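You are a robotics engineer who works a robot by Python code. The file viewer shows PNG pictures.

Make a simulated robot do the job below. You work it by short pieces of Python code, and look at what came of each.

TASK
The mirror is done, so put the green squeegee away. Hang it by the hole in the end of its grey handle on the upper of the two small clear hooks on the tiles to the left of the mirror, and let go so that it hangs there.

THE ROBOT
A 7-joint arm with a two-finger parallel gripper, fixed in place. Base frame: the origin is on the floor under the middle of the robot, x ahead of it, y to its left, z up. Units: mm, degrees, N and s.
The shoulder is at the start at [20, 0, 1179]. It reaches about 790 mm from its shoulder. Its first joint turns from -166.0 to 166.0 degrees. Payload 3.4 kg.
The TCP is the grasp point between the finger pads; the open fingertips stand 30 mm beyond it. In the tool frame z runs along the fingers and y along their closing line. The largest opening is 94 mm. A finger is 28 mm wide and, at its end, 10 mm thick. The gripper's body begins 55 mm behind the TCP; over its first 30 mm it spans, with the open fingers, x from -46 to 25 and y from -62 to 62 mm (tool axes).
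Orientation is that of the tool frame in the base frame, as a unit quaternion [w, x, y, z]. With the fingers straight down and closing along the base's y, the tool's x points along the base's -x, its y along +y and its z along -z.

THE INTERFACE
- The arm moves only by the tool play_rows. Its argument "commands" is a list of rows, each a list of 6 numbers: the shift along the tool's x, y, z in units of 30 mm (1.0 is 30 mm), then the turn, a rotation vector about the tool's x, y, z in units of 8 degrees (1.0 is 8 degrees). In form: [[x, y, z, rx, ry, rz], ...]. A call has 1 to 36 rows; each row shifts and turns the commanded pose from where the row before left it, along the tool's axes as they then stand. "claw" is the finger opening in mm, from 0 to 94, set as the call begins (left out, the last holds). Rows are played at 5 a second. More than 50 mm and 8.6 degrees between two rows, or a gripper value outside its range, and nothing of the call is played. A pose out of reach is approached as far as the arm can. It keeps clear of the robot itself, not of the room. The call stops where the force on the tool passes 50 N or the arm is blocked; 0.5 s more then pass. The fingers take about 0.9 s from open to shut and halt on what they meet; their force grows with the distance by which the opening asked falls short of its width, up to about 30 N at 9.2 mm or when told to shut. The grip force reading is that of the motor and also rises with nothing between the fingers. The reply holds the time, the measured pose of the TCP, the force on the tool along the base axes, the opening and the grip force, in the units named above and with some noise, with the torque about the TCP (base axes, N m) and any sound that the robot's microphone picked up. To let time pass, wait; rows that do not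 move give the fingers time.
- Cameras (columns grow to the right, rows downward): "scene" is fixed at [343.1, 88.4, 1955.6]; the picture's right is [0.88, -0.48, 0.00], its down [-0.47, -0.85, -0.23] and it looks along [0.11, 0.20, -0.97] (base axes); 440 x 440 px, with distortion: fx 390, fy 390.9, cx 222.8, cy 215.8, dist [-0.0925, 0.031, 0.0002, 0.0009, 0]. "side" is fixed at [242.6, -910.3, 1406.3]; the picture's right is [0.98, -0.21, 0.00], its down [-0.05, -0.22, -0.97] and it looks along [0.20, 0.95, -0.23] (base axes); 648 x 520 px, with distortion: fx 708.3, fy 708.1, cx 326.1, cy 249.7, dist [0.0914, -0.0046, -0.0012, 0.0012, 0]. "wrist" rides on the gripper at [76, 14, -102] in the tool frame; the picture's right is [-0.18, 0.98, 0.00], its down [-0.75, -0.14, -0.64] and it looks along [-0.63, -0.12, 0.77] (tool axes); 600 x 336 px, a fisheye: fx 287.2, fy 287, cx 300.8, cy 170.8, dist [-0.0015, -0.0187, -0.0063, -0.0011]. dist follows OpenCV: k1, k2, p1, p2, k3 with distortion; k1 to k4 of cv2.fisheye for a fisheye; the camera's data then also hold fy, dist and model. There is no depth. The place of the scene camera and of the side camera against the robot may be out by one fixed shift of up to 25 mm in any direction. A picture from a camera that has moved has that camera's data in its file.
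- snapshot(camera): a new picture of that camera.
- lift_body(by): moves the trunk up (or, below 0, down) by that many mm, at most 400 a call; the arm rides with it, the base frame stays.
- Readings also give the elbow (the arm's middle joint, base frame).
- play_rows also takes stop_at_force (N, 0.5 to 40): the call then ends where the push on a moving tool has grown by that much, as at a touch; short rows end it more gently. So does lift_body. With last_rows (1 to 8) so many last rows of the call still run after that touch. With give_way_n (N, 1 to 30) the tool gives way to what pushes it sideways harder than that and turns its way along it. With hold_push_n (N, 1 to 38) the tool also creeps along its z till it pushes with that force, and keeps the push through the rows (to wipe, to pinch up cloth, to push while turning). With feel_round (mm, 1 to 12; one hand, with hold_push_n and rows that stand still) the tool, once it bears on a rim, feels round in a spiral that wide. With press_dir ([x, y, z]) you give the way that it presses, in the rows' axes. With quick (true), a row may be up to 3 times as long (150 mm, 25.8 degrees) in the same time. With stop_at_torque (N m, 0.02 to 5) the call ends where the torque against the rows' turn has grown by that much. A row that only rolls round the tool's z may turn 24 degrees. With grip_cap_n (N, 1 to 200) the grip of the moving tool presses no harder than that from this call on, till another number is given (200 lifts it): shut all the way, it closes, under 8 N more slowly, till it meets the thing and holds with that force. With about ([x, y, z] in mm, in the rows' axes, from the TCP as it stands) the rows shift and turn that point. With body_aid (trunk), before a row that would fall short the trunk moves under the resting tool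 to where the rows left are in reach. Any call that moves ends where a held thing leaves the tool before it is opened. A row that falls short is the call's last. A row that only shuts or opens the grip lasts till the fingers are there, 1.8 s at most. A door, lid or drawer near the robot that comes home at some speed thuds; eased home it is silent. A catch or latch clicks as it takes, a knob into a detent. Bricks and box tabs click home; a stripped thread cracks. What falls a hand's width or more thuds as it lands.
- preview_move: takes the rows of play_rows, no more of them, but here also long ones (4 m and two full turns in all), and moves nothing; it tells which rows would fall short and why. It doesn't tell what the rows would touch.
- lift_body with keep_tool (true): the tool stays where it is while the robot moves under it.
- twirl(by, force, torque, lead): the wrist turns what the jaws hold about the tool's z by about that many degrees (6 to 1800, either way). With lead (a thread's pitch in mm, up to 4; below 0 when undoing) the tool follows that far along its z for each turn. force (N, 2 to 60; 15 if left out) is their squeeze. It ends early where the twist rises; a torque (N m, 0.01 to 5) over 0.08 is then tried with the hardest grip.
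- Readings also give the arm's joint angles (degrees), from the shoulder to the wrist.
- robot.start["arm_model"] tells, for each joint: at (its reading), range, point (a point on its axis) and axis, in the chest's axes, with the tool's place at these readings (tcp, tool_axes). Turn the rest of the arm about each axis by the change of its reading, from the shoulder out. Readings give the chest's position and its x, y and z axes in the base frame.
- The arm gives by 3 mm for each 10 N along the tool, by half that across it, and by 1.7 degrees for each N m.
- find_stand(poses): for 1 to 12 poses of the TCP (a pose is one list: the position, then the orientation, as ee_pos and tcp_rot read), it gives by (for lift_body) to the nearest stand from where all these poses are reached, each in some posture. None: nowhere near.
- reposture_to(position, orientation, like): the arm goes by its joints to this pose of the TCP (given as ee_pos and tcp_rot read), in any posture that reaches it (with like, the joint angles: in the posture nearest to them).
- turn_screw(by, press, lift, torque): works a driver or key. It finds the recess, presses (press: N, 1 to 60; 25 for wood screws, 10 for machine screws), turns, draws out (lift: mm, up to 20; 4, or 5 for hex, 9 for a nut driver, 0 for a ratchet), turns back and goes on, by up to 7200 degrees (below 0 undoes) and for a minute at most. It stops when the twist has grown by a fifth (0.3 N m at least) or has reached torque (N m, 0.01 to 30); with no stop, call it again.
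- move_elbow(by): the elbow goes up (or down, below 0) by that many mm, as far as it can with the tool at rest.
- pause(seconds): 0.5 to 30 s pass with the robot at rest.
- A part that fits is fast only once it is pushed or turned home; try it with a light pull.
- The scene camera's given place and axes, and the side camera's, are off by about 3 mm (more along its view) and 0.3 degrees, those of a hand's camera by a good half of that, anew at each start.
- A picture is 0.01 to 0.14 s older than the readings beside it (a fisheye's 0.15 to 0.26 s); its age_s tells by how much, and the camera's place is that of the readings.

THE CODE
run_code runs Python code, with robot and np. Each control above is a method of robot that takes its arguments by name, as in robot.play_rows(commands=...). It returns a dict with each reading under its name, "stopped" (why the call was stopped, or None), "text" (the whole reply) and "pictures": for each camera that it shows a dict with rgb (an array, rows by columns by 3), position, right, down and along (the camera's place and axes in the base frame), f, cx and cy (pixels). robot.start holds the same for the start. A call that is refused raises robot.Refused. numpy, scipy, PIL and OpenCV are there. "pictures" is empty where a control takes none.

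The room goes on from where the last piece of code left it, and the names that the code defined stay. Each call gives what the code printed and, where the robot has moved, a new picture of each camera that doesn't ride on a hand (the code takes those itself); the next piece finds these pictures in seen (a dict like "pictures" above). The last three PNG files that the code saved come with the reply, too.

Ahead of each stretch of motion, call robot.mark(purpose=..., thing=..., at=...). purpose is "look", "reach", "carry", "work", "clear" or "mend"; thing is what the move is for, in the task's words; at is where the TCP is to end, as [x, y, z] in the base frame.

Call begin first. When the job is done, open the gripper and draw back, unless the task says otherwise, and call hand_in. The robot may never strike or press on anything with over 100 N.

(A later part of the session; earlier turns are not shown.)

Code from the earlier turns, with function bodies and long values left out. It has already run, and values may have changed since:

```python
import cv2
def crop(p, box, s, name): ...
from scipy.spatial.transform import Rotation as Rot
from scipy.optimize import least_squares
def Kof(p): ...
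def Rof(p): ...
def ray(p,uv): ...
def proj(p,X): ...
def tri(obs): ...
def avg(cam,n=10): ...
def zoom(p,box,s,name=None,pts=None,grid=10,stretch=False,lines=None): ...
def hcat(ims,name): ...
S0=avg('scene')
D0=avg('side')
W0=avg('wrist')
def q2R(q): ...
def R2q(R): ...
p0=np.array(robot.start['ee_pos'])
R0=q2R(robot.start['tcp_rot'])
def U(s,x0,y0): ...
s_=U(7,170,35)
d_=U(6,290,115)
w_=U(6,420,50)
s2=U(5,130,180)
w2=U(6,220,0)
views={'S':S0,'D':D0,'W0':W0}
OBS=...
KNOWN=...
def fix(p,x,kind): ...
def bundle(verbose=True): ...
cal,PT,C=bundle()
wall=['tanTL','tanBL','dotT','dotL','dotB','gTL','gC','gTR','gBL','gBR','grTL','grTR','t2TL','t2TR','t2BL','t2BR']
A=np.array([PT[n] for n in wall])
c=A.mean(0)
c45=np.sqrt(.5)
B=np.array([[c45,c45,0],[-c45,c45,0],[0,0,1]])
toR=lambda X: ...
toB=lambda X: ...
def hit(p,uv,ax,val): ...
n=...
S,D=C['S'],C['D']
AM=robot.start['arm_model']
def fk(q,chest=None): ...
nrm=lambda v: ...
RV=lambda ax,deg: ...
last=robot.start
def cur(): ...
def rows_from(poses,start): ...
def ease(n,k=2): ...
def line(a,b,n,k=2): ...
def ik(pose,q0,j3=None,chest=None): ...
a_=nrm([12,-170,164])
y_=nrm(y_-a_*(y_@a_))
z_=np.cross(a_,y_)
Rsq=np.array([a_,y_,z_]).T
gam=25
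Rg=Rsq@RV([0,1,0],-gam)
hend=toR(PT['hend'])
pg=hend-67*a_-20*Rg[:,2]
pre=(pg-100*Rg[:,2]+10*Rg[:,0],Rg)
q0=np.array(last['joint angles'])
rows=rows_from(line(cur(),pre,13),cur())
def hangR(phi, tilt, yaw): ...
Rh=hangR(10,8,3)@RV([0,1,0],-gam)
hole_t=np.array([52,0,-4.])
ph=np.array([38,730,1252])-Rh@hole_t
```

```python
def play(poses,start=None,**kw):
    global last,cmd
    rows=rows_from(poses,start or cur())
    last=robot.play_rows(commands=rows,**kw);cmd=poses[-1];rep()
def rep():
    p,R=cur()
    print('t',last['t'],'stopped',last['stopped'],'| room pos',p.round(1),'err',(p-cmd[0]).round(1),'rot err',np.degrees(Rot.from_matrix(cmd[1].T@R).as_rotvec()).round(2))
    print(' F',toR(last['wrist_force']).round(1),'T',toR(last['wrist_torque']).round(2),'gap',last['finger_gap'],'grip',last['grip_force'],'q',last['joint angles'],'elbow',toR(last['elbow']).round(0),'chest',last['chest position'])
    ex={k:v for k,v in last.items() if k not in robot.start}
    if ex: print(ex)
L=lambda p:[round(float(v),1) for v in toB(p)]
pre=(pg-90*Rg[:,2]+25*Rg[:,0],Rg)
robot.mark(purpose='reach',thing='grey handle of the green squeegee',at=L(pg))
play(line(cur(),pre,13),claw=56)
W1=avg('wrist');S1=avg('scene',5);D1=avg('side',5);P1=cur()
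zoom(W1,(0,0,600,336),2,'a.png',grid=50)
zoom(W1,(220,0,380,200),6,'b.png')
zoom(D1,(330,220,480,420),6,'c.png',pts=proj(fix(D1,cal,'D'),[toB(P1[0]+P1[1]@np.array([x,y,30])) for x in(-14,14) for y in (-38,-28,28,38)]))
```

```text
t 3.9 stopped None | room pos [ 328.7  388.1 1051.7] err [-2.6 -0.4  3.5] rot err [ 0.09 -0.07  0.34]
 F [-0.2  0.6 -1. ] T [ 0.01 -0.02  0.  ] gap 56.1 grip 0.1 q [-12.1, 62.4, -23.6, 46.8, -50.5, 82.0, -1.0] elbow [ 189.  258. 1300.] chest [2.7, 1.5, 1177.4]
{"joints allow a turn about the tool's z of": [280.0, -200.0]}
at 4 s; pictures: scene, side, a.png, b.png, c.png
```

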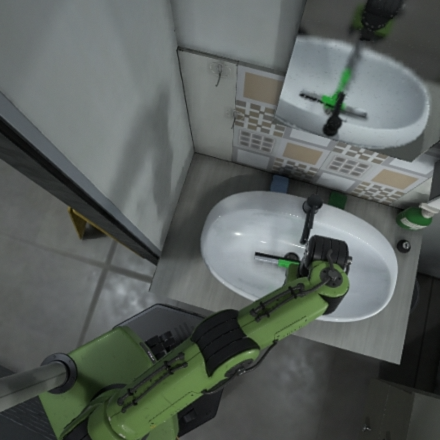

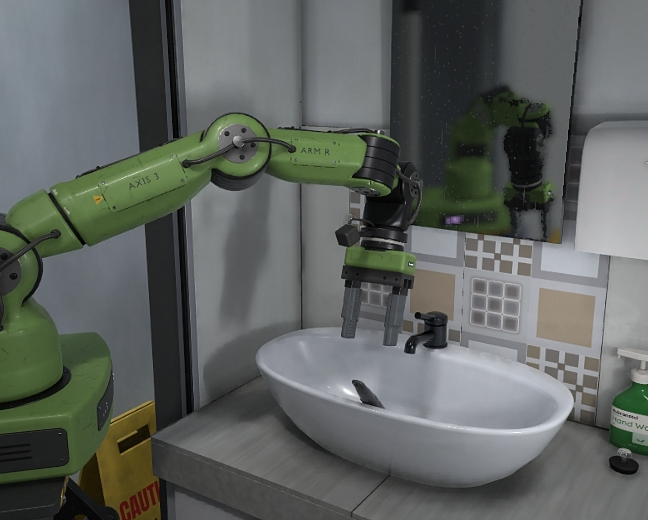

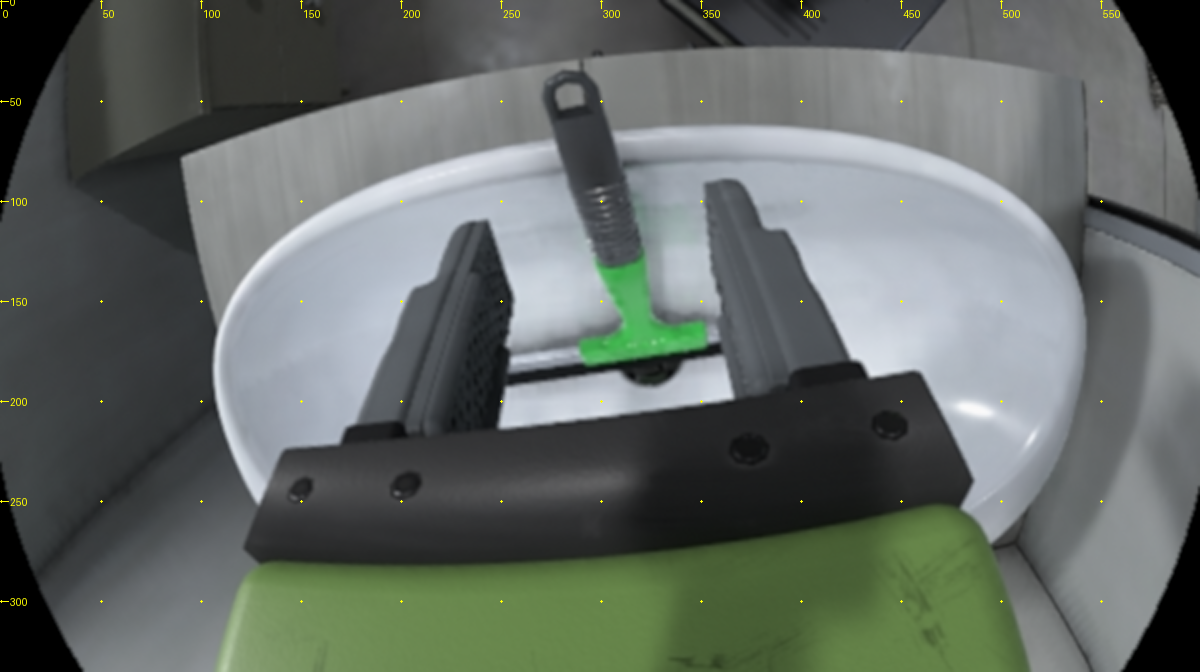

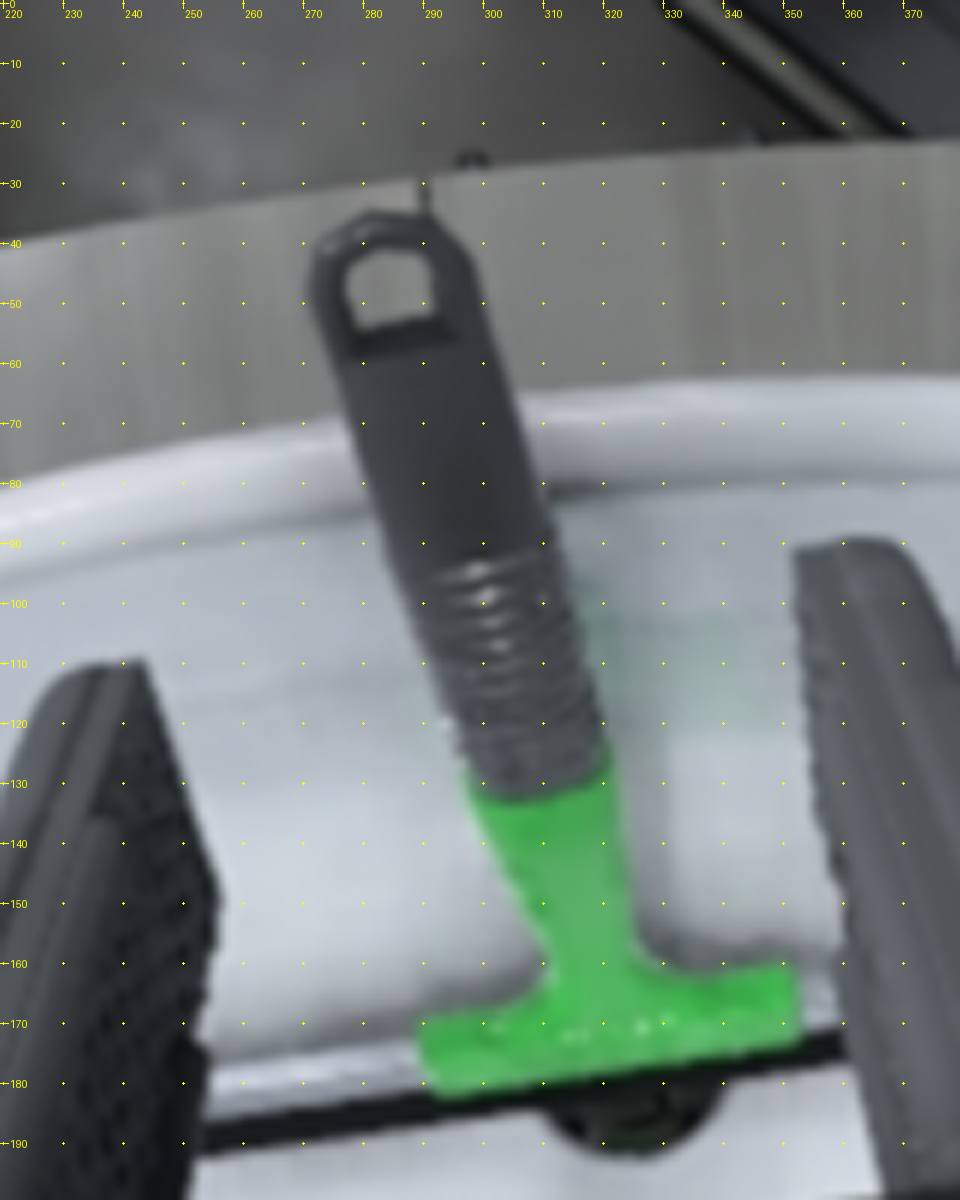

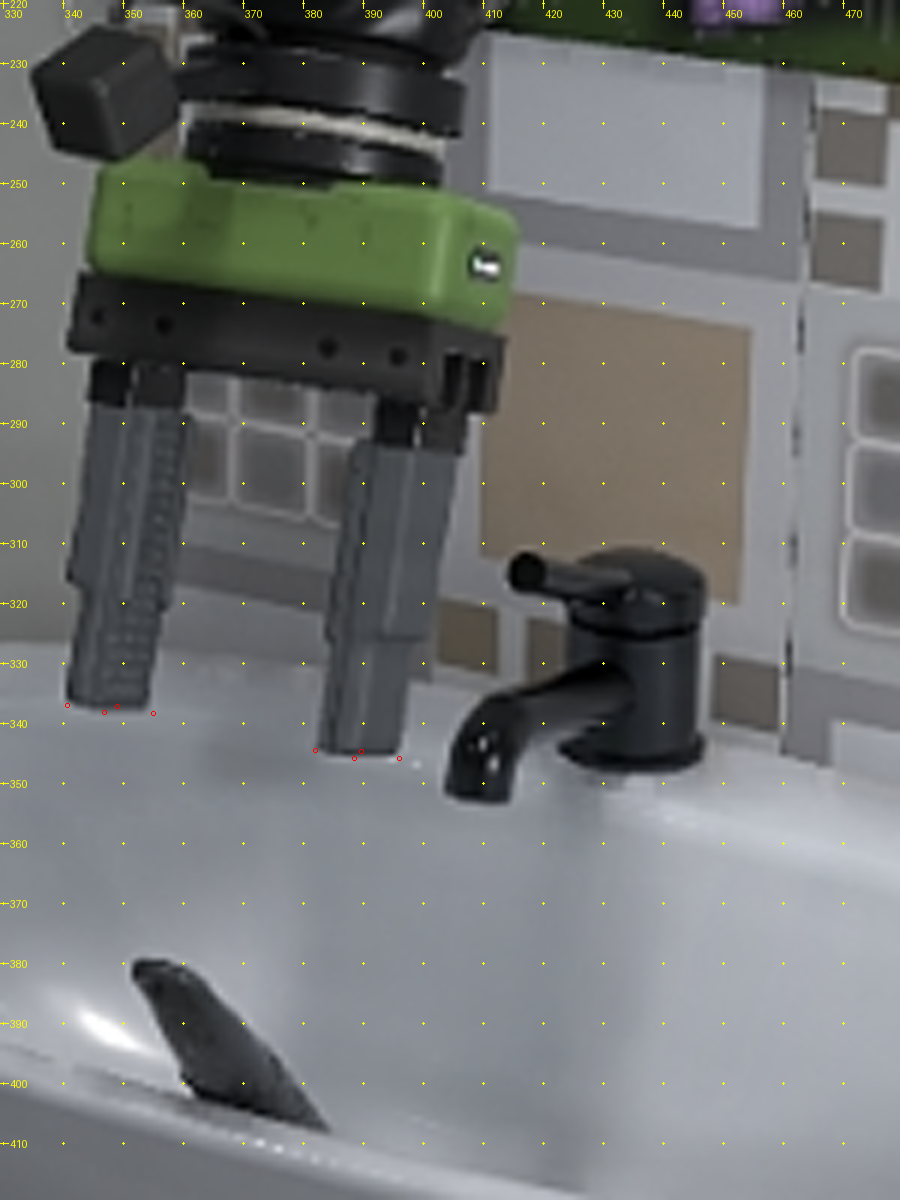

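```python
p,R,pts=fk(last['joint angles'],last['chest position']);print(toR(p),B.T@R,toR(pts),last['text'])
views['W1']=W1
w3=U(6,220,0)
OBS['seam']['W1']=w3(424,178)
OBS['counterFR']['W1']=(89.7,78.3)
OBS['counterFL']['W1']=(541.3,40)
OBS['hend']['W1']=w3(388,212)
OBS['gg']['W1']=w3(537,800)
OBS['hole']={'S':(292.3,319.0),'W1':w3(389,288)}
OBS['headL']={'S':(277.4,265.3),'W0':(357.5,95),'W1':w3(795,964)}
OBS['headR']={'S':(305.7,270.8),'W0':(341.2,118.3),'W1':w3(417,1019)}
OBS['headL2']={'S':(278.5,258.5),'W0':(363,97.3),'W1':w3(802,1042)}
OBS['headR2']={'S':(306.4,263.9),'W0':(345.8,121.5),'W1':w3(435,1099)}
d3=U(6,330,220)
KNOWN+= [('D',toB(P1[0]+P1[1]@np.array([14,38,30])),d3(68,704)),('D',toB(P1[0]+P1[1]@np.array([14,-28,30])),d3(318,749)),('D',toB(P1[0]+P1[1]@np.array([-14,-38,30])),d3(401,755))]
cal,PT,C=bundle()
for n in ['hend','hole','gg','bladeL','bladeR','headL','headR','headL2','headR2','tanTL']: print(n,toR(PT[n]).round(1))
tp=[toB(P1[0]+P1[1]@np.array([x,y,30])) for x in(-14,14) for y in (-38,-28,28,38)]
zoom(W1,(200,20,400,200),6,'a.png',pts=proj(C['W1'],tp))
hcat([zoom(W1,(265,28,315,78),16,stretch=True),zoom(D0,(345,370,395,420),16,stretch=True)],'b.png')
```

```text
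[ 329.038  387.459 1053.183] [[ 0.066 -0.997  0.031]
 [-0.945 -0.072 -0.318]
 [ 0.319 -0.008 -0.948]] [[  14.991   15.981 1023.9  ]
 [  14.977   15.836 1178.2  ]
 [  61.523   87.567 1223.009]
 [ 189.575  259.957 1299.565]
 [ 325.871  388.535 1279.636]
 [ 322.702  452.659 1247.435]
 [ 324.9    430.364 1181.117]] t: 3.9
ee_pos: [506.8, 42.0, 1051.7]
tcp_rot: [-0.147, -0.409, 0.898, -0.072]
wrist_force: [0.3, 0.6, -1.0]
wrist_torque: [-0.01, -0.02, 0.0]
finger_gap: 56.1
grip_force: 0.1
joint angles: [-12.1, 62.4, -23.6, 46.8, -50.5, 82.0, -1.0]
elbow: [316.4, 49.1, 1300.0]
joints allow a turn about the tool's z of: [280.0, -200.0]
trunk travel left (down, up): [-299.0, 87.0]
chest position: [2.7, 1.5, 1177.4]
chest axes: [[1.0, 0.0, -0.002], [0.0, 1.0, -0.001], [0.002, 0.001, 1.0]]
24.73571965582054 [ -2.24   9.87 -16.02  -0.44   0.17  -2.1   -0.     0.02   0.14   0.34   0.26   1.38  -0.19  -0.04   0.13  -0.05  -0.94  -0.58  -0.01  -0.07   0.02  -0.18
   0.05  -0.31   0.    -0.03   0.04   0.17  -0.13   0.25  -0.01   0.01  -0.03] [2.5 2.8 2.8]
tanTL [ 592.3  464.7 1283. ] [1.4 2.2 1.4] {'S': [0.1, -0.0], 'D': [-0.2, 0.1], 'W0': [0.1, 0.1]}
tanBL [ 592.1  464.6 1191.8] [1.4 2.2 1.5] {'S': [0.1, 0.0], 'D': [0.0, -0.0], 'W0': [0.0, -0.1]}
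dotT [ 624.4  432.3 1146.2] [1.4 2.1 1.5] {'S': [-0.0, 0.1], 'D': [0.0, 0.1], 'W0': [0.2, 0.1]}
dotL [ 601.   456.4 1112.5] [1.4 2.2 1.6] {'S': [-0.1, -0.0], 'D': [-0.0, 0.0], 'W0': [-0.1, 0.1]}
dotB [ 623.7  432.4 1080.6] [1.4 2.1 1.6] {'S': [-0.1, -0.0], 'D': [-0.1, 0.2], 'W0': [-0.1, 0.3]}
gTL [ 602.4  454.1 1020.1] [1.4 2.2 1.8] {'S': [-0.1, 0.1], 'D': [-0.0, 0.1], 'W0': [0.1, 0.2]}
gC [624.  433.3 988.7] [1.4 2.2 1.8] {'S': [0.2, -0.0], 'D': [-0.0, -0.0], 'W0': [0.1, -0.1]}
gTR [ 645.8  411.2 1019.7] [1.4 2.1 1.7] {'S': [0.0, 0.0], 'D': [0.0, -0.0], 'W0': [0.0, -0.0]}
gBL [602.1 453.2 959.3] [1.4 2.3 1.9] {'S': [-0.1, 0.1], 'D': [0.0, 0.0], 'W0': [0.0, 0.1]}
gBR [645.6 410.7 958.7] [1.4 2.2 1.8] {'S': [-0.0, 0.0], 'D': [0.2, -0.1], 'W0': [-0.0, -0.2]}
grTL [590.6 465.9 911.1] [1.4 2.4 2.1] {'S': [-0.0, -0.1], 'D': [0.1, -0.1], 'W0': [-0.2, -0.2]}
grTR [656.6 400.  911.9] [1.4 2.2 1.9] {'S': [-0.1, 0.0], 'D': [0.0, -0.0], 'W0': [-0.0, 0.0]}
t2TL [ 679.2  377.2 1034.8] [1.4 2.1 1.6] {'S': [0.2, -0.0], 'D': [-0.1, 0.0]}
t2TR [ 744.5  312.4 1034.2] [1.4 2.  1.5] {'S': [0.2, -0.1], 'D': [-0.1, 0.0]}
t2BL [680.  377.5 942.7] [1.4 2.2 1.8] {'S': [-0.1, 0.0], 'D': [0.1, -0.0]}
t2BR [744.4 312.  943.2] [1.5 2.1 1.7] {'S': [-0.1, 0.0], 'D': [0.1, -0.0]}
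tileTL [ 496.2  561.5 1298.8] [1.4 2.8 1.7] {'S': [-0.1, 0.1], 'D': [0.2, -0.0]}
cornerB [494.4 561.3 802.6] [2.1 3.9 5.7] {'S': [0.2, 0.0], 'W0': [0.2, -0.2]}
counterFR [ 702.3 -280.3  796.7] [2.2 2.4 3.5] {'S': [-0.1, -0.2], 'W0': [-0.3, 0.1], 'W1': [0.0, -0.0]}
seam [458.9 -35.  798.6] [0.8 1.3 1.2] {'S': [-0.3, 0.5], 'W0': [0.1, 0.3], 'D': [-0.1, 0.0], 'W1': [-0.0, 0.2]}
counterFL [177.  247.5 798.3] [1.  1.9 1.5] {'S': [-0.0, -0.0], 'D': [-0.1, -0.1], 'W1': [-0.2, 0.0]}
lever [ 621.1  166.7 1010.6] [1.1 1.7 1.2] {'W0': [0.0, 0.3], 'D': [-0.2, 0.1]}
bladeL [497.6 192.3 822.2] [2.  1.9 5.6] {'S': [0.1, 0.1], 'W0': [0.1, -0.1]}
bladeR [665.6  50.1 823.8] [2.7 1.7 5.2] {'S': [0.0, 0.1], 'W0': [0.1, -0.0]}
hend [469.3  -7.1 983. ] [0.8 1.2 0.9] {'S': [-0.8, -0.0], 'D': [0.8, -0.3], 'W0': [-0.5, -0.9], 'W1': [-0.0, 0.1]}
gg [530.5  59.1 888.4] [1.3 1.4 4.1] {'S': [0.6, -1.2], 'W0': [0.0, 0.3], 'W1': [0.2, -0.4]}
hole [476.4  -3.8 966.8] [ 0.9  1.9 11.1] {'S': [0.1, 0.1], 'W1': [0.0, 0.0]}
headL [535.  130.  832.9] [1.2 1.6 3.3] {'S': [0.1, -0.0], 'W0': [0.1, 0.0], 'W1': [0.0, -0.1]}
headR [596.9  77.7 832.3] [1.9 1.5 4.5] {'S': [-0.1, -0.1], 'W0': [-0.8, -0.2], 'W1': [0.1, 0.3]}
headL2 [548.7 145.8 824.8] [1.2 1.7 3.4] {'S': [-0.1, -0.1], 'W0': [0.3, 0.3], 'W1': [-0.0, -0.2]}
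headR2 [608.9  92.  832.5] [2.  1.6 4.5] {'S': [0.2, 0.4], 'W0': [0.2, -0.3], 'W1': [-0.0, 0.1]}
hend [336.9 326.8 983. ]
hole [339.5 334.2 966.8]
gg [333.3 416.9 888.4]
bladeL [215.9 487.9 822.2]
bladeR [435.2 506.1 823.8]
headL [286.4 470.3 832.9]
headR [367.1 477.  832.3]
headL2 [284.9 491.1 824.8]
headR2 [365.5 495.6 832.5]
tanTL [  90.2  747.4 1283. ]
at 4 s; pictures: a.png, b.png
```

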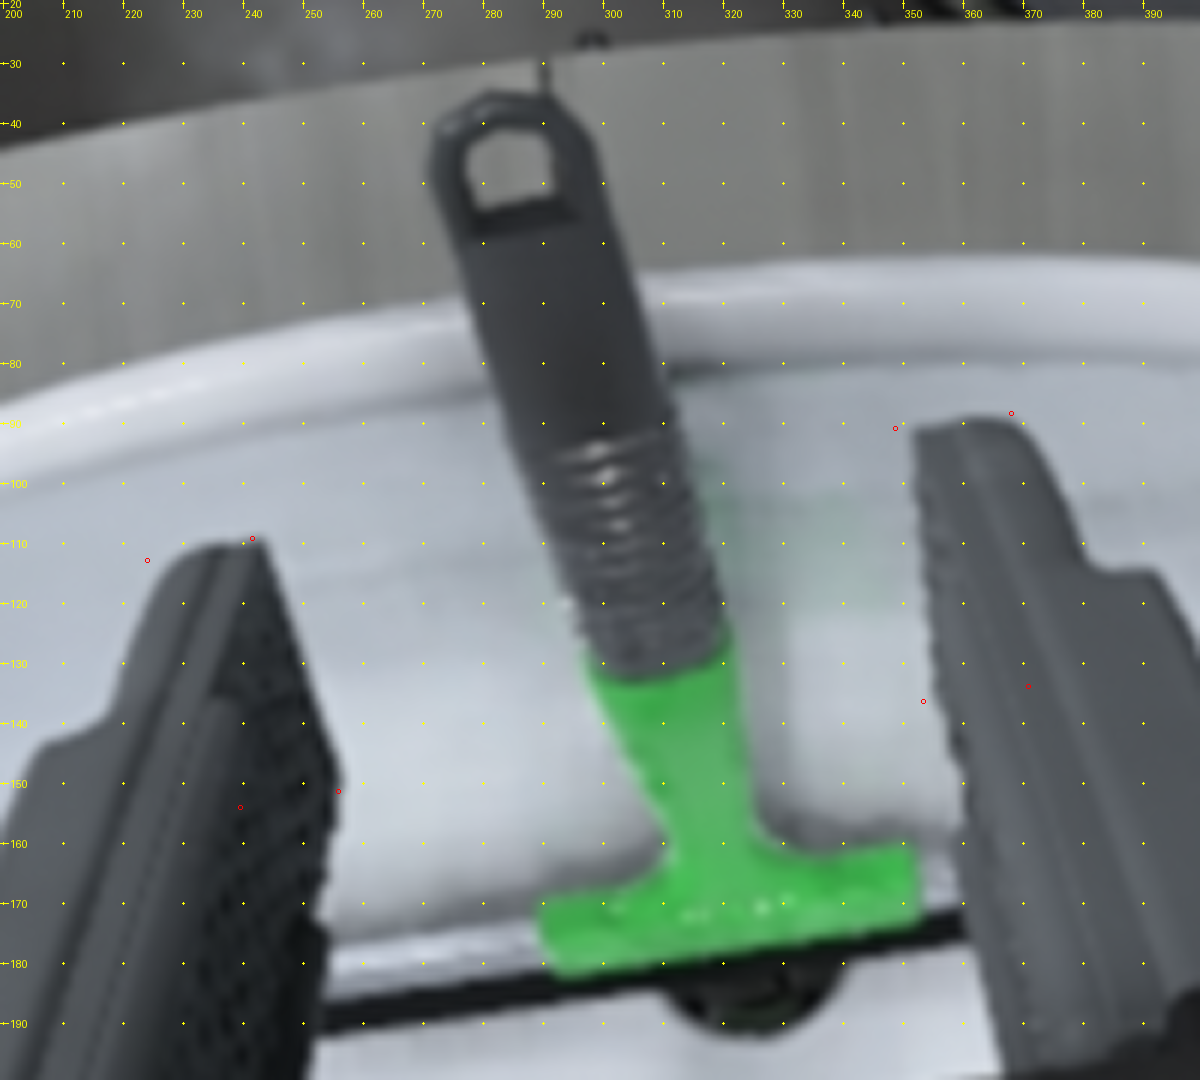

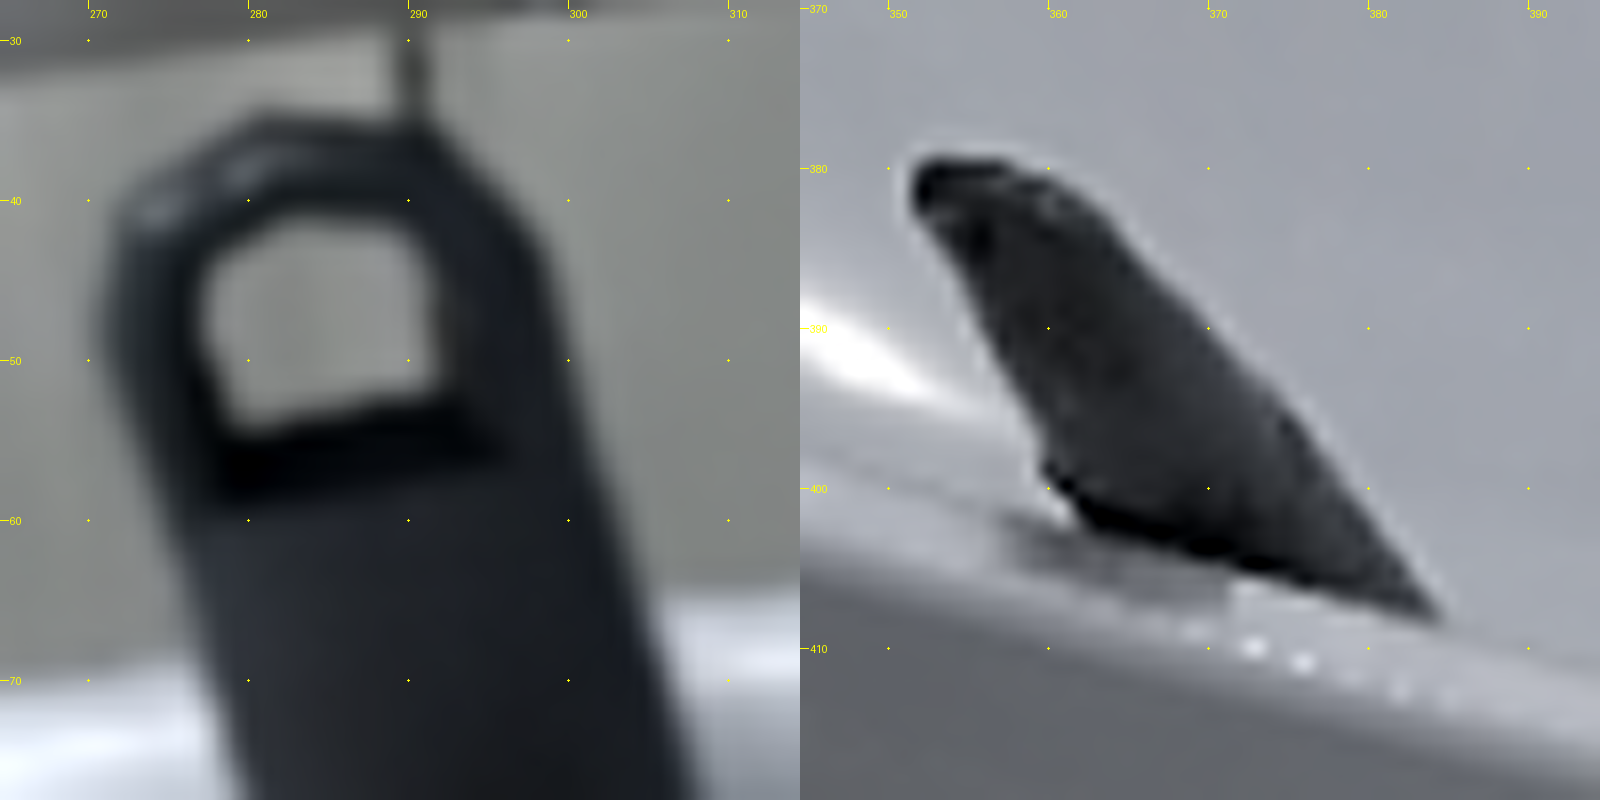

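```python
KNOWN+= [('W1',toB(P1[0]+P1[1]@np.array([14,-28,30])),(243.5,109.2)),('W1',toB(P1[0]+P1[1]@np.array([14,28,30])),(351.5,91.2)),('W0',p0+R0@np.array([14,47.1,30]),(387.2,86.5))]
for k in ['gg','hole','hend']: OBS.pop(k)
cal,PT,C=bundle(False);print(cal.round(2))
def edge_sub(p,a,b,n=80):
    g=cv2.GaussianBlur(p['rgbf'].astype(np.float32),(0,0),.3)[...,[0,2]].mean(2)
    from scipy.ndimage import map_coordinates
    t=np.linspace(0,1,n);xy=np.outer(1-t,a)+np.outer(t,b);v=map_coordinates(g,[xy[:,1],xy[:,0]],order=3)
    d=np.gradient(v);i=np.argmin(d[:n//2]);j=n//2+np.argmax(d[n//2:]);return xy[i],xy[j]
E={'W1':[],'W0':[],'S':[],'D':[]}
for v in range(50,158,6):
    u=285+(v-48)*.296;h=18 if v<135 else 14;E['W1'].append(edge_sub(W1,(u-h,v+h*.18),(u+h,v-h*.18)))
for u in range(305,342,3): E['W0'].append(edge_sub(W0,(u,99.5),(u,114)))
for v in range(273,320,4): E['S'].append(edge_sub(S0,(285.5,v),(298.5,v)))
for t in [.2,.35,.5,.65,.75]:
    c=np.array([355,381])+t*np.array([16.5,21]);E['D'].append(edge_sub(D0,c+np.array([-9,7]),c+np.array([9,-7])))
rays={v:[(toR(C[v]['position']),nrm(toR(ray(C[v],a)[1]+ray(C[v],b)[1])),np.linalg.norm(ray(C[v],a)[1]-ray(C[v],b)[1])) for a,b in E[v]] for v in E}
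def axf(x): return np.array([x[0],x[1],980.]),nrm([x[2],x[3],1])
def rr(x):
    p,a=axf(x);return [ (p-o)@nrm(np.cross(d,a)) for v in rays for o,d,_ in rays[v]]
s=least_squares(rr,[337,330,.07,-.9],loss='soft_l1',f_scale=.5);pa,aa=axf(s.x);print(pa,aa,np.degrees(np.arcsin(aa[2])))
def onax(o,d):
    t=np.linalg.lstsq(np.array([aa,-d]).T,o-pa,rcond=None)[0];return t
o,d=ray(C['W1'],(284.5,34.5));s_end=onax(toR(o),toR(d))[0];hend=pa+aa*s_end;print('end',hend)
for v in rays:
    print(v,[(round(s_end-onax(o,d)[0]),round(w*onax(o,d)[1],1),round((pa-o)@nrm(np.cross(d,aa)),1)) for o,d,w in rays[v]])
for nm,uv in [('hole top',(283.5,41)),('hole bottom far',(286,53.5)),('hole bottom near',(286.5,58)),('gg',(309,127))]:
    o,d=ray(C['W1'],uv);print(nm,s_end-onax(toR(o),toR(d))[0])
# rim
for z in [935,940,945,950]:
    X=hit(C['W1'],(315,64.5),2,z);Y=hit(C['W1'],(318,81),2,z);print(z,X.round(1),Y.round(1),proj(C['D'],toB(X)),proj(C['D'],toB(Y)),proj(C['W0'],toB(X)),proj(C['S'],toB(X)))
```

```text
[ -2.14   8.46 -16.23  -0.21  -0.63  -2.04   0.03  -0.03   0.08   0.11   1.01   1.32  -0.18  -0.04   0.13  -1.71  -0.92   0.09  -0.01   0.02  -0.01]
[340.086 327.89  980.   ] [ 0.061 -0.702  0.709] 45.18626510631971
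end [340.198 326.605 981.298]
W1 [(14, np.float64(19.0), np.float64(-0.0)), (20, np.float64(19.1), np.float64(-0.1)), (26, np.float64(19.6), np.float64(-0.1)), (32, np.float64(20.4), np.float64(0.2)), (39, np.float64(20.9), np.float64(0.2)), (46, np.float64(21.1), np.float64(0.1)), (54, np.float64(20.9), np.float64(0.5)), (61, np.float64(23.4), np.float64(-0.0)), (68, np.float64(11.2), np.float64(6.0)), (78, np.float64(22.8), np.float64(0.3)), (88, np.float64(23.5), np.float64(-0.1)), (97, np.float64(22.5), np.float64(-0.5)), (108, np.float64(23.3), np.float64(-0.1)), (119, np.float64(24.5), np.float64(0.1)), (130, np.float64(24.0), np.float64(0.4)), (143, np.float64(22.4), np.float64(0.5)), (157, np.float64(21.4), np.float64(-0.1)), (171, np.float64(17.3), np.float64(0.7))]
W0 [(17, np.float64(15.8), np.float64(0.1)), (27, np.float64(15.6), np.float64(0.8)), (38, np.float64(17.0), np.float64(0.4)), (49, np.float64(17.7), np.float64(0.3)), (61, np.float64(21.6), np.float64(-0.9)), (73, np.float64(20.7), np.float64(-0.2)), (85, np.float64(21.9), np.float64(-0.5)), (98, np.float64(23.9), np.float64(-1.3)), (110, np.float64(21.3), np.float64(-0.1)), (124, np.float64(19.0), np.float64(1.3)), (138, np.float64(18.4), np.float64(0.1)), (152, np.float64(16.9), np.float64(0.2)), (167, np.float64(13.0), np.float64(0.5))]
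S [(186, np.float64(22.2), np.float64(-3.7)), (168, np.float64(23.3), np.float64(-3.7)), (151, np.float64(19.9), np.float64(-0.1)), (135, np.float64(22.2), np.float64(0.6)), (119, np.float64(21.1), np.float64(0.4)), (103, np.float64(23.3), np.float64(-0.6)), (88, np.float64(23.0), np.float64(-0.4)), (73, np.float64(22.3), np.float64(-0.3)), (58, np.float64(22.5), np.float64(-0.7)), (44, np.float64(21.8), np.float64(-0.7)), (30, np.float64(19.2), np.float64(0.4)), (16, np.float64(18.1), np.float64(-0.6))]
D [(10, np.float64(12.9), np.float64(-0.5)), (21, np.float64(15.1), np.float64(0.0)), (33, np.float64(16.8), np.float64(-0.1)), (45, np.float64(19.9), np.float64(0.8)), (52, np.float64(20.0), np.float64(0.3))]
hole top 5.231806870416277
hole bottom far 16.953728882690232
hole bottom near 21.27745122291996
gg 116.97317282094713
935 [321.1 348.6 935. ] [320.  362.5 935. ] [352.476 403.881] [356.689 400.146] [313.385  96.624] [284.153 310.627]
940 [321.  348.6 940. ] [319.9 362.2 940. ] [352.435 400.657] [356.565 397.034] [313.491  97.565] [284.423 310.627]
945 [321.  348.6 945. ] [319.9 361.9 945. ] [352.395 397.428] [356.441 393.915] [313.599  98.521] [284.696 310.627]
950 [320.9 348.6 950. ] [319.8 361.6 950. ] [352.354 394.193] [356.317 390.789] [313.709  99.491] [284.972 310.627]
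at 4 s; pictures: none, as the robot has not moved
```

```python
y_=nrm(toR(PT['bladeL']-PT['bladeR'])); print(y_,y_@aa); y_=nrm(y_-aa*(y_@aa)); z_=np.cross(aa,y_)
Rsq=np.array([aa,y_,z_]).T
gam=15; s0=42; z0=20.8
Rg=Rsq@RV([0,1,0],-gam); pg=hend-s0*aa-z0*Rg[:,2]
print(pg,Rg)
for x in(-14,14): print(pg+Rg@np.array([x,0,30]))
pre2=(pg-24*Rg[:,2],Rg)
poses=line(cur(),pre2,5,1)
pv=robot.preview_move(commands=rows_from(poses+[(pg,Rg)],cur()));print(pv['text'],ik((pg,Rg),np.array(last['joint angles'])))
if pv['text']=='every row is in reach':
    robot.mark(purpose='reach',thing='grey handle of the green squeegee',at=L(pg))
    play(poses,claw=42)
    W2=avg('wrist');D2=avg('side',5);P2=cur()
    axp=[toB(hend-s*aa) for s in [0,5,12,19,28,42,56,80,117]]
    zoom(W2,(200,0,400,200),6,'a.png',pts=proj(fix(W2,cal,'W'),axp))
    zoom(D2,(330,330,420,420),10,'b.png',pts=proj(fix(D2,cal,'D'),axp+[toB(P2[0]+P2[1]@np.array([x,y,30])) for x in(-14,14) for y in (-31,-21,21,31)]+[toB(pg+Rg@np.array([x,y,30])) for x in(-14,14) for y in (-31,-21,21,31)]))
```

```text
[-0.996 -0.085 -0.006] -0.005264897903066696
[336.682 366.511 969.482] [[ 0.075 -0.996  0.046]
 [-0.861 -0.088 -0.501]
 [ 0.503 -0.002 -0.864]]
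[337.009 363.545 936.511]
[339.12  339.435 950.59 ]
every row is in reach (array([-12.602,  76.59 , -25.011,  38.336, -43.428,  86.864,  -5.248]), np.float64(0.0018844505649876862))
t 5.3 stopped None | room pos [335.8 378.1 987.9] err [ 0.2 -0.4 -2.3] rot err [-0.05  0.28 -0.29]
 F [ 0.2 -0.5 -0.1] T [-0.01 -0.01  0.01] gap 41.7 grip 0.1 q [-12.0, 75.7, -20.8, 34.7, -39.2, 92.6, -7.9] elbow [ 201.  276. 1226.] chest [2.9, 1.7, 1177.4]
{"joints allow a turn about the tool's z of": [260.0, -170.0]}
at 5 s; pictures: scene, side, a.png, b.png
```

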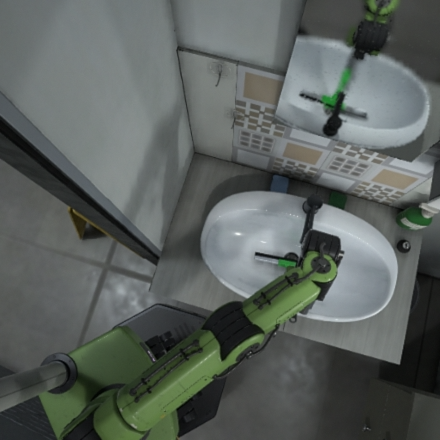

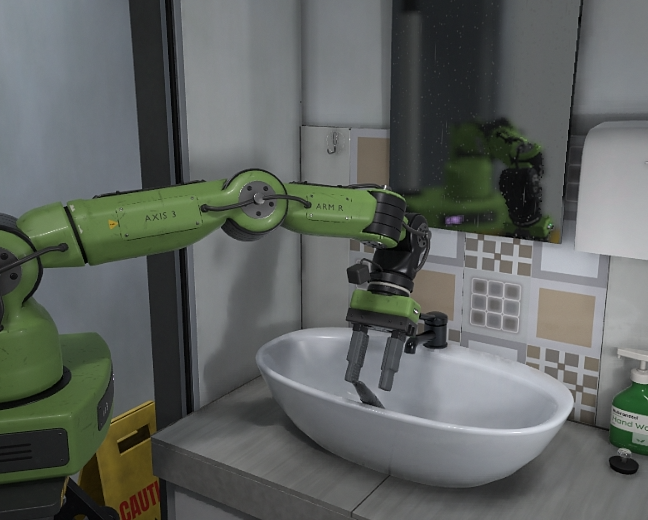

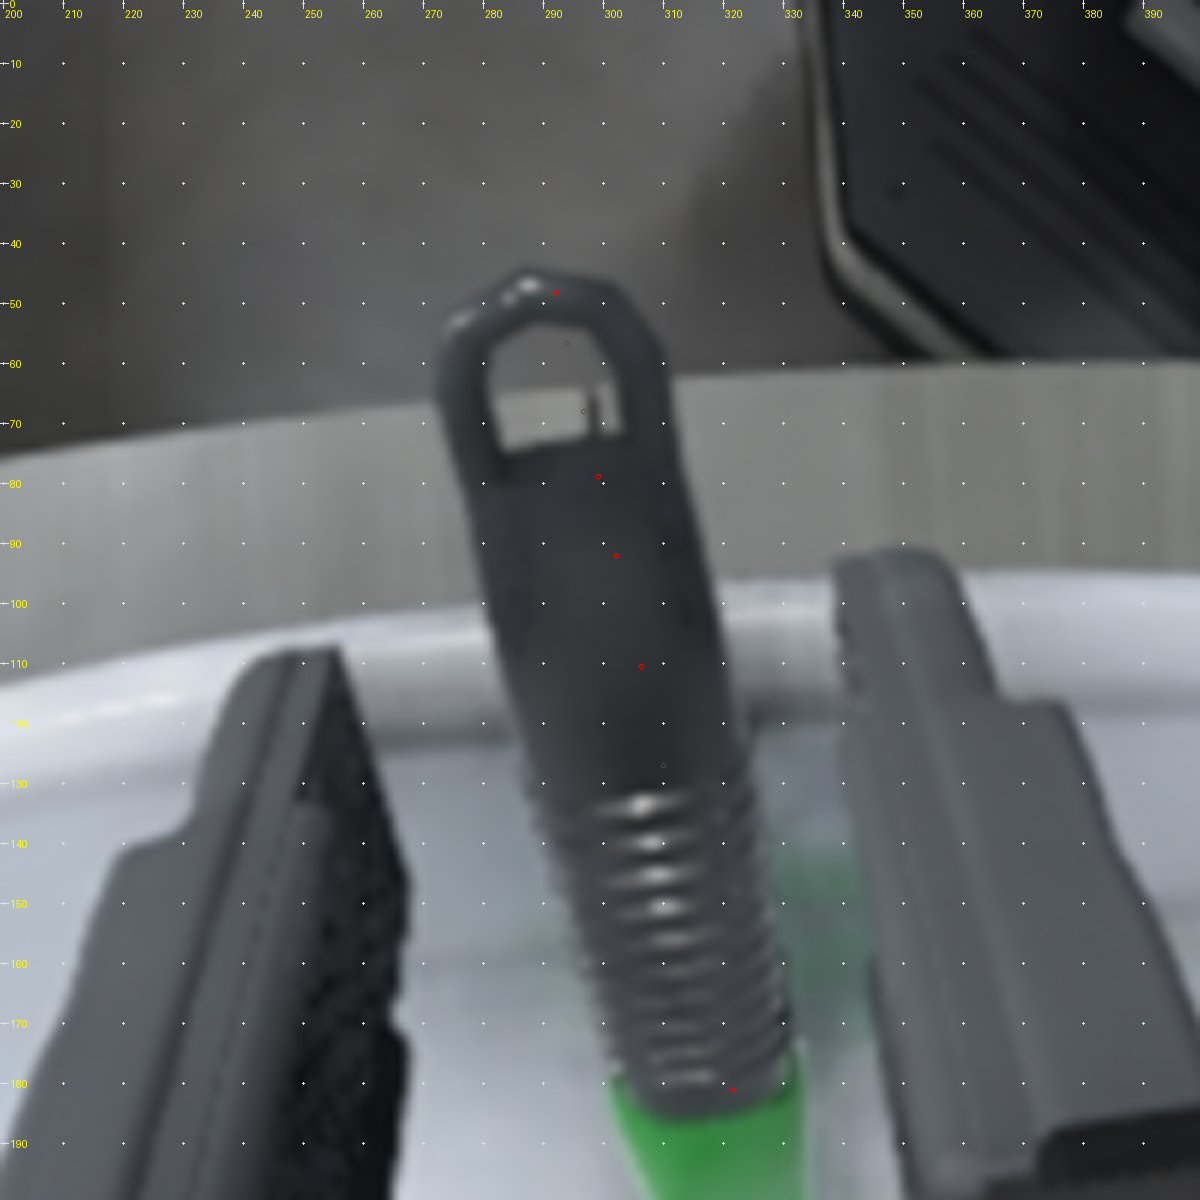

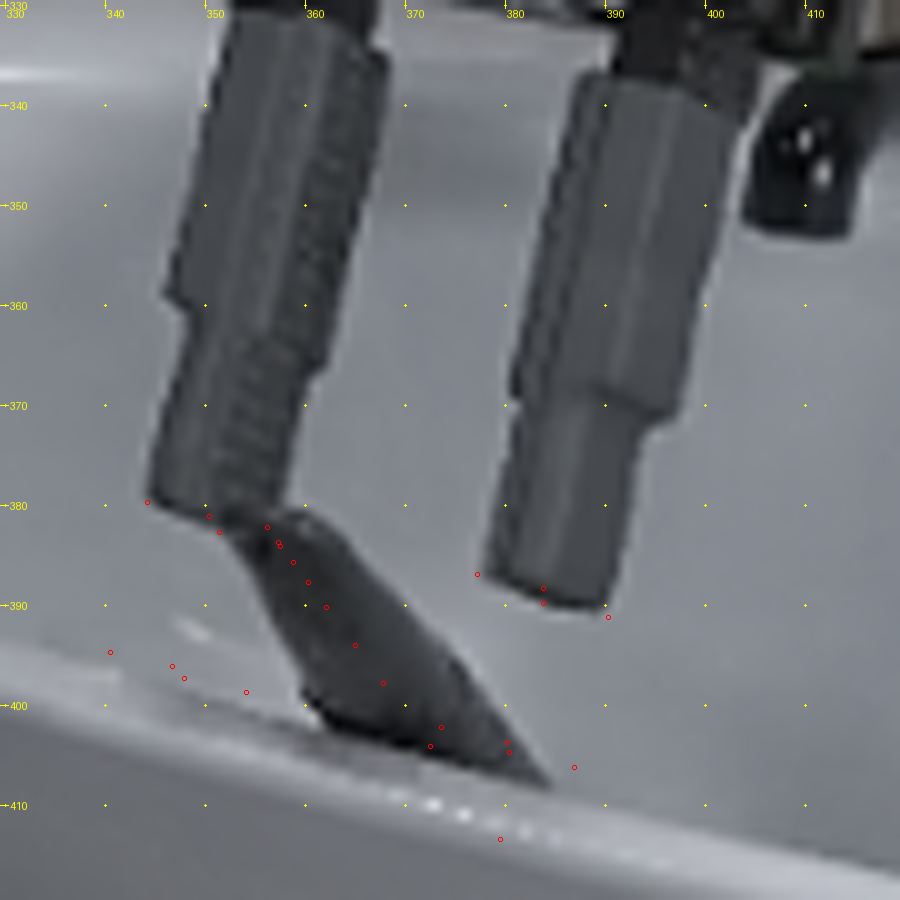

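```python
views['W2']=W2
w4=U(6,200,0);w5=U(16,265,28)
OBS['seam']['W2']=w4(592,387)
OBS['hBL']={'W1':w5(234,437),'W2':w4(503,452)}
OBS['hTop']={'W1':w5(296,213),'W2':w4(535,321)}
OBS['rTop']={'W1':w5(262,111),'W2':w4(526,265)}
OBS['rTop2']={'W1':w5(430,122),'W2':w4(615,282)}
OBS['rL']={'W1':w5(118,203),'W2':w4(446,316)}
d4=U(10,330,330)
KNOWN+= [('D',toB(P2[0]+P2[1]@np.array([13,31,30])),d4(146,502)),('D',toB(P2[0]+P2[1]@np.array([13,-21,30])),d4(481,573)),('D',toB(P2[0]+P2[1]@np.array([-13,-31,30])),d4(608,615))]
cal,PT,C=bundle(False);print(cal.round(2))
for n in ['hBL','hTop','rTop','rTop2','rL']:print(n,toR(PT[n]).round(1),{v:(proj(C[v],PT[n])-uv).round(1).tolist() for v,uv in OBS[n].items()})
E['W1']=[e for i,e in enumerate(E['W1']) if i!=8];E['S']=E['S'][2:]
E['W2']=[]
for v in range(74,176,8):
    u=293.5+(v-74)*.222;E['W2'].append(edge_sub(W2,(u-24,v+4),(u+24,v-4)))
rays={v:[(toR(C[v]['position']),nrm(toR(ray(C[v],a)[1]+ray(C[v],b)[1])),np.linalg.norm(ray(C[v],a)[1]-ray(C[v],b)[1])) for a,b in E[v]] for v in E}
s=least_squares(rr,[337,330,.07,-.9],loss='soft_l1',f_scale=.5);pa,aa=axf(s.x);print(pa,aa,np.degrees(np.arcsin(aa[2])))
o,d=ray(C['W2'],w4(526,265));s_end=onax(toR(o),toR(d))[0];hend=pa+aa*s_end;print('end',hend)
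for v in rays:
    print(v,[(round(s_end-onax(o,d)[0]),round(float(w*onax(o,d)[1]),1),round(float((pa-o)@nrm(np.cross(d,aa))),1)) for o,d,w in rays[v]])
def meas(n=10):
    return None
sn=robot.snapshot(camera='wrist');print(sn.keys())
print('in tool',P2[1].T@(hend-42*aa-P2[0]),P2[1].T@aa)
for W,Pp in [(W0,(toR(p0),B.T@R0)),(W1,P1),(W2,P2)]: print(Pp[1].T@(toR(W['position'])-Pp[0]),(Pp[1].T@B.T@Rof(W)).round(4).tolist())
```

```text
[ -2.11   8.48 -15.94  -0.35  -0.62  -2.38  -0.01  -0.01   0.05   0.25   1.     1.64  -0.21  -0.05   0.11  -1.    -0.7    0.11  -0.02   0.01  -0.04]
hBL [344.1 339.1 974.5] {'W1': [-0.0, 0.0], 'W2': [0.0, -0.0]}
hTop [339.4 330.6 984.7] {'W1': [-0.4, 0.0], 'W2': [0.3, -0.0]}
rTop [339.8 326.3 986.3] {'W1': [0.1, -0.0], 'W2': [-0.1, 0.0]}
rTop2 [333.5 327.2 981.8] {'W1': [0.3, 0.0], 'W2': [-0.2, -0.0]}
rL [346.6 329.1 983.4] {'W1': [-0.1, 0.0], 'W2': [0.1, -0.0]}
[340.306 327.756 980.   ] [ 0.059 -0.703  0.709] 45.166840860266696
end [340.513 325.303 982.477]
W1 [(15, 19.0, -0.1), (21, 19.2, -0.2), (28, 19.6, -0.2), (34, 20.4, 0.1), (41, 20.9, 0.1), (48, 21.1, -0.0), (55, 20.9, 0.4), (63, 23.4, -0.1), (80, 22.8, 0.1), (89, 23.5, -0.3), (99, 22.5, -0.7), (109, 23.3, -0.3), (120, 24.5, -0.1), (132, 24.0, 0.2), (144, 22.4, 0.3), (158, 21.3, -0.3), (173, 17.3, 0.4)]
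W0 [(18, 15.8, 0.2), (29, 15.6, 0.9), (40, 17.0, 0.5), (51, 17.7, 0.4), (62, 21.6, -0.9), (74, 20.7, -0.2), (86, 21.9, -0.5), (99, 23.9, -1.3), (112, 21.3, -0.1), (125, 19.0, 1.3), (139, 18.4, 0.0), (153, 16.9, 0.1), (168, 13.0, 0.4)]
S [(152, 19.8, -0.1), (136, 22.2, 0.6), (120, 21.0, 0.4), (104, 23.3, -0.6), (89, 23.0, -0.3), (74, 22.3, -0.3), (59, 22.5, -0.6), (45, 21.8, -0.5), (31, 19.1, 0.5), (17, 18.1, -0.4)]
D [(12, 12.9, -0.4), (23, 15.1, 0.0), (34, 16.8, -0.1), (46, 19.9, 0.8), (54, 20.0, 0.3)]
W2 [(18, 19.5, -0.0), (24, 19.3, 0.0), (29, 19.8, 0.1), (35, 21.0, 0.1), (41, 21.5, 0.2), (47, 21.4, 0.2), (54, 21.0, 0.5), (61, 23.1, 0.5), (69, 22.7, -0.0), (77, 21.0, 0.8), (86, 20.5, 0.2), (95, 23.1, -0.6), (105, 22.6, -0.4)]
dict_keys(['stopped', 'text', 'taken', 'pictures'])
in tool [ 2.308 -0.111 42.204] [ 0.967  0.007 -0.254]
[  75.707   15.893 -103.281] [[-0.183, -0.7527, -0.6324], [0.9831, -0.1418, -0.1157], [-0.0025, -0.6429, 0.7659]]
[  75.177   14.565 -102.879] [[-0.183, -0.7531, -0.6319], [0.9831, -0.1418, -0.1157], [-0.0025, -0.6424, 0.7663]]
[  76.573   12.847 -103.789] [[-0.1843, -0.7519, -0.633], [0.9829, -0.1411, -0.1186], [-0.0001, -0.644, 0.765]]
at 5 s; pictures: none, as the robot has not moved
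```

```python
ps=[robot.snapshot(camera='wrist')['pictures']['wrist'] for i in range(10)]
print(np.array([toR(p['position']) for p in ps]).round(2),np.array([p['along'] for p in ps]).std(0))
p,R,pts=fk(last['joint angles'],[0,0,0]);ca=np.array(last['chest axes']).T;print(toR(ca@p+last['chest position']),cur()[0],cmd[0])
```

```text
[[ 324.42  363.59 1116.2 ]
 [ 324.42  363.59 1116.2 ]
 [ 324.42  363.59 1116.2 ]
 [ 324.42  363.59 1116.2 ]
 [ 324.42  363.59 1116.2 ]
 [ 324.42  363.59 1116.2 ]
 [ 324.42  363.59 1116.2 ]
 [ 324.42  363.59 1116.2 ]
 [ 324.42  363.59 1116.2 ]
 [ 324.42  363.59 1116.2 ]] [0. 0. 0.]
[336.229 377.785 988.28 ] [335.805 378.09  987.9  ] [335.577 378.528 990.227]
at 5 s; pictures: none, as the robot has not moved
```

```python
y_=nrm(toR(PT['bladeL']-PT['bladeR'])); y_=nrm(y_-aa*(y_@aa)); z_=np.cross(aa,y_)
Rsq=np.array([aa,y_,z_]).T
s0=43
Rg=Rsq@RV([0,1,0],-gam); pg=hend-s0*aa-z0*Rg[:,2]
robot.mark(purpose='reach',thing='grey handle of the green squeegee',at=L(pg))
play(line(cur(),(pg,Rg),4,0),stop_at_force=4)
p,R=cur();print('handle in tool',R.T@(hend-s0*aa-p))
W3=avg('wrist',5)
ims=[zoom(W3,(220,0,380,200),4)]
h=R.T@(hend-s0*aa-p)
if last['stopped'] is None and abs(h[1])<2 and h[2]<22.5:
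    play([cmd],start=cmd,claw=0)
    W4=avg('wrist');P4=cur();ims.append(zoom(W4,(220,0,380,200),4))
hcat(ims,'a.png')
D3=avg('side',5);zoom(D3,(330,340,420,430),10,'b.png')
```

```text
t 6.6 stopped None | room pos [338.3 366.6 971. ] err [1.3 0.6 1. ] rot err [-0.14 -0.14 -0.45]
 F [-0.6 -0.4  0. ] T [0.01 0.01 0.02] gap 41.7 grip 0.1 q [-12.6, 75.7, -25.7, 39.6, -44.6, 85.9, -5.1] elbow [ 198.  276. 1228.] chest [2.9, 1.5, 1177.4]
{"joints allow a turn about the tool's z of": [270.0, -180.0]}
handle in tool [-0.017  1.289 21.96 ]
t 7.5 stopped None | room pos [338.6 366.8 969.8] err [ 1.6  0.9 -0.2] rot err [ 0.14 -0.1  -0.11]
 F [ 0.2  0.5 -0.1] T [0.04 0.05 0.  ] gap 21.6 grip 30.3 q [-12.9, 75.6, -26.2, 39.8, -44.7, 85.6, -4.9] elbow [ 197.  278. 1229.] chest [2.9, 1.6, 1177.4]
{'mean force': [0.25, 0.25, 0.02], "joints allow a turn about the tool's z of": [270.0, -180.0]}
at 8 s; pictures: scene, side, a.png, b.png
```

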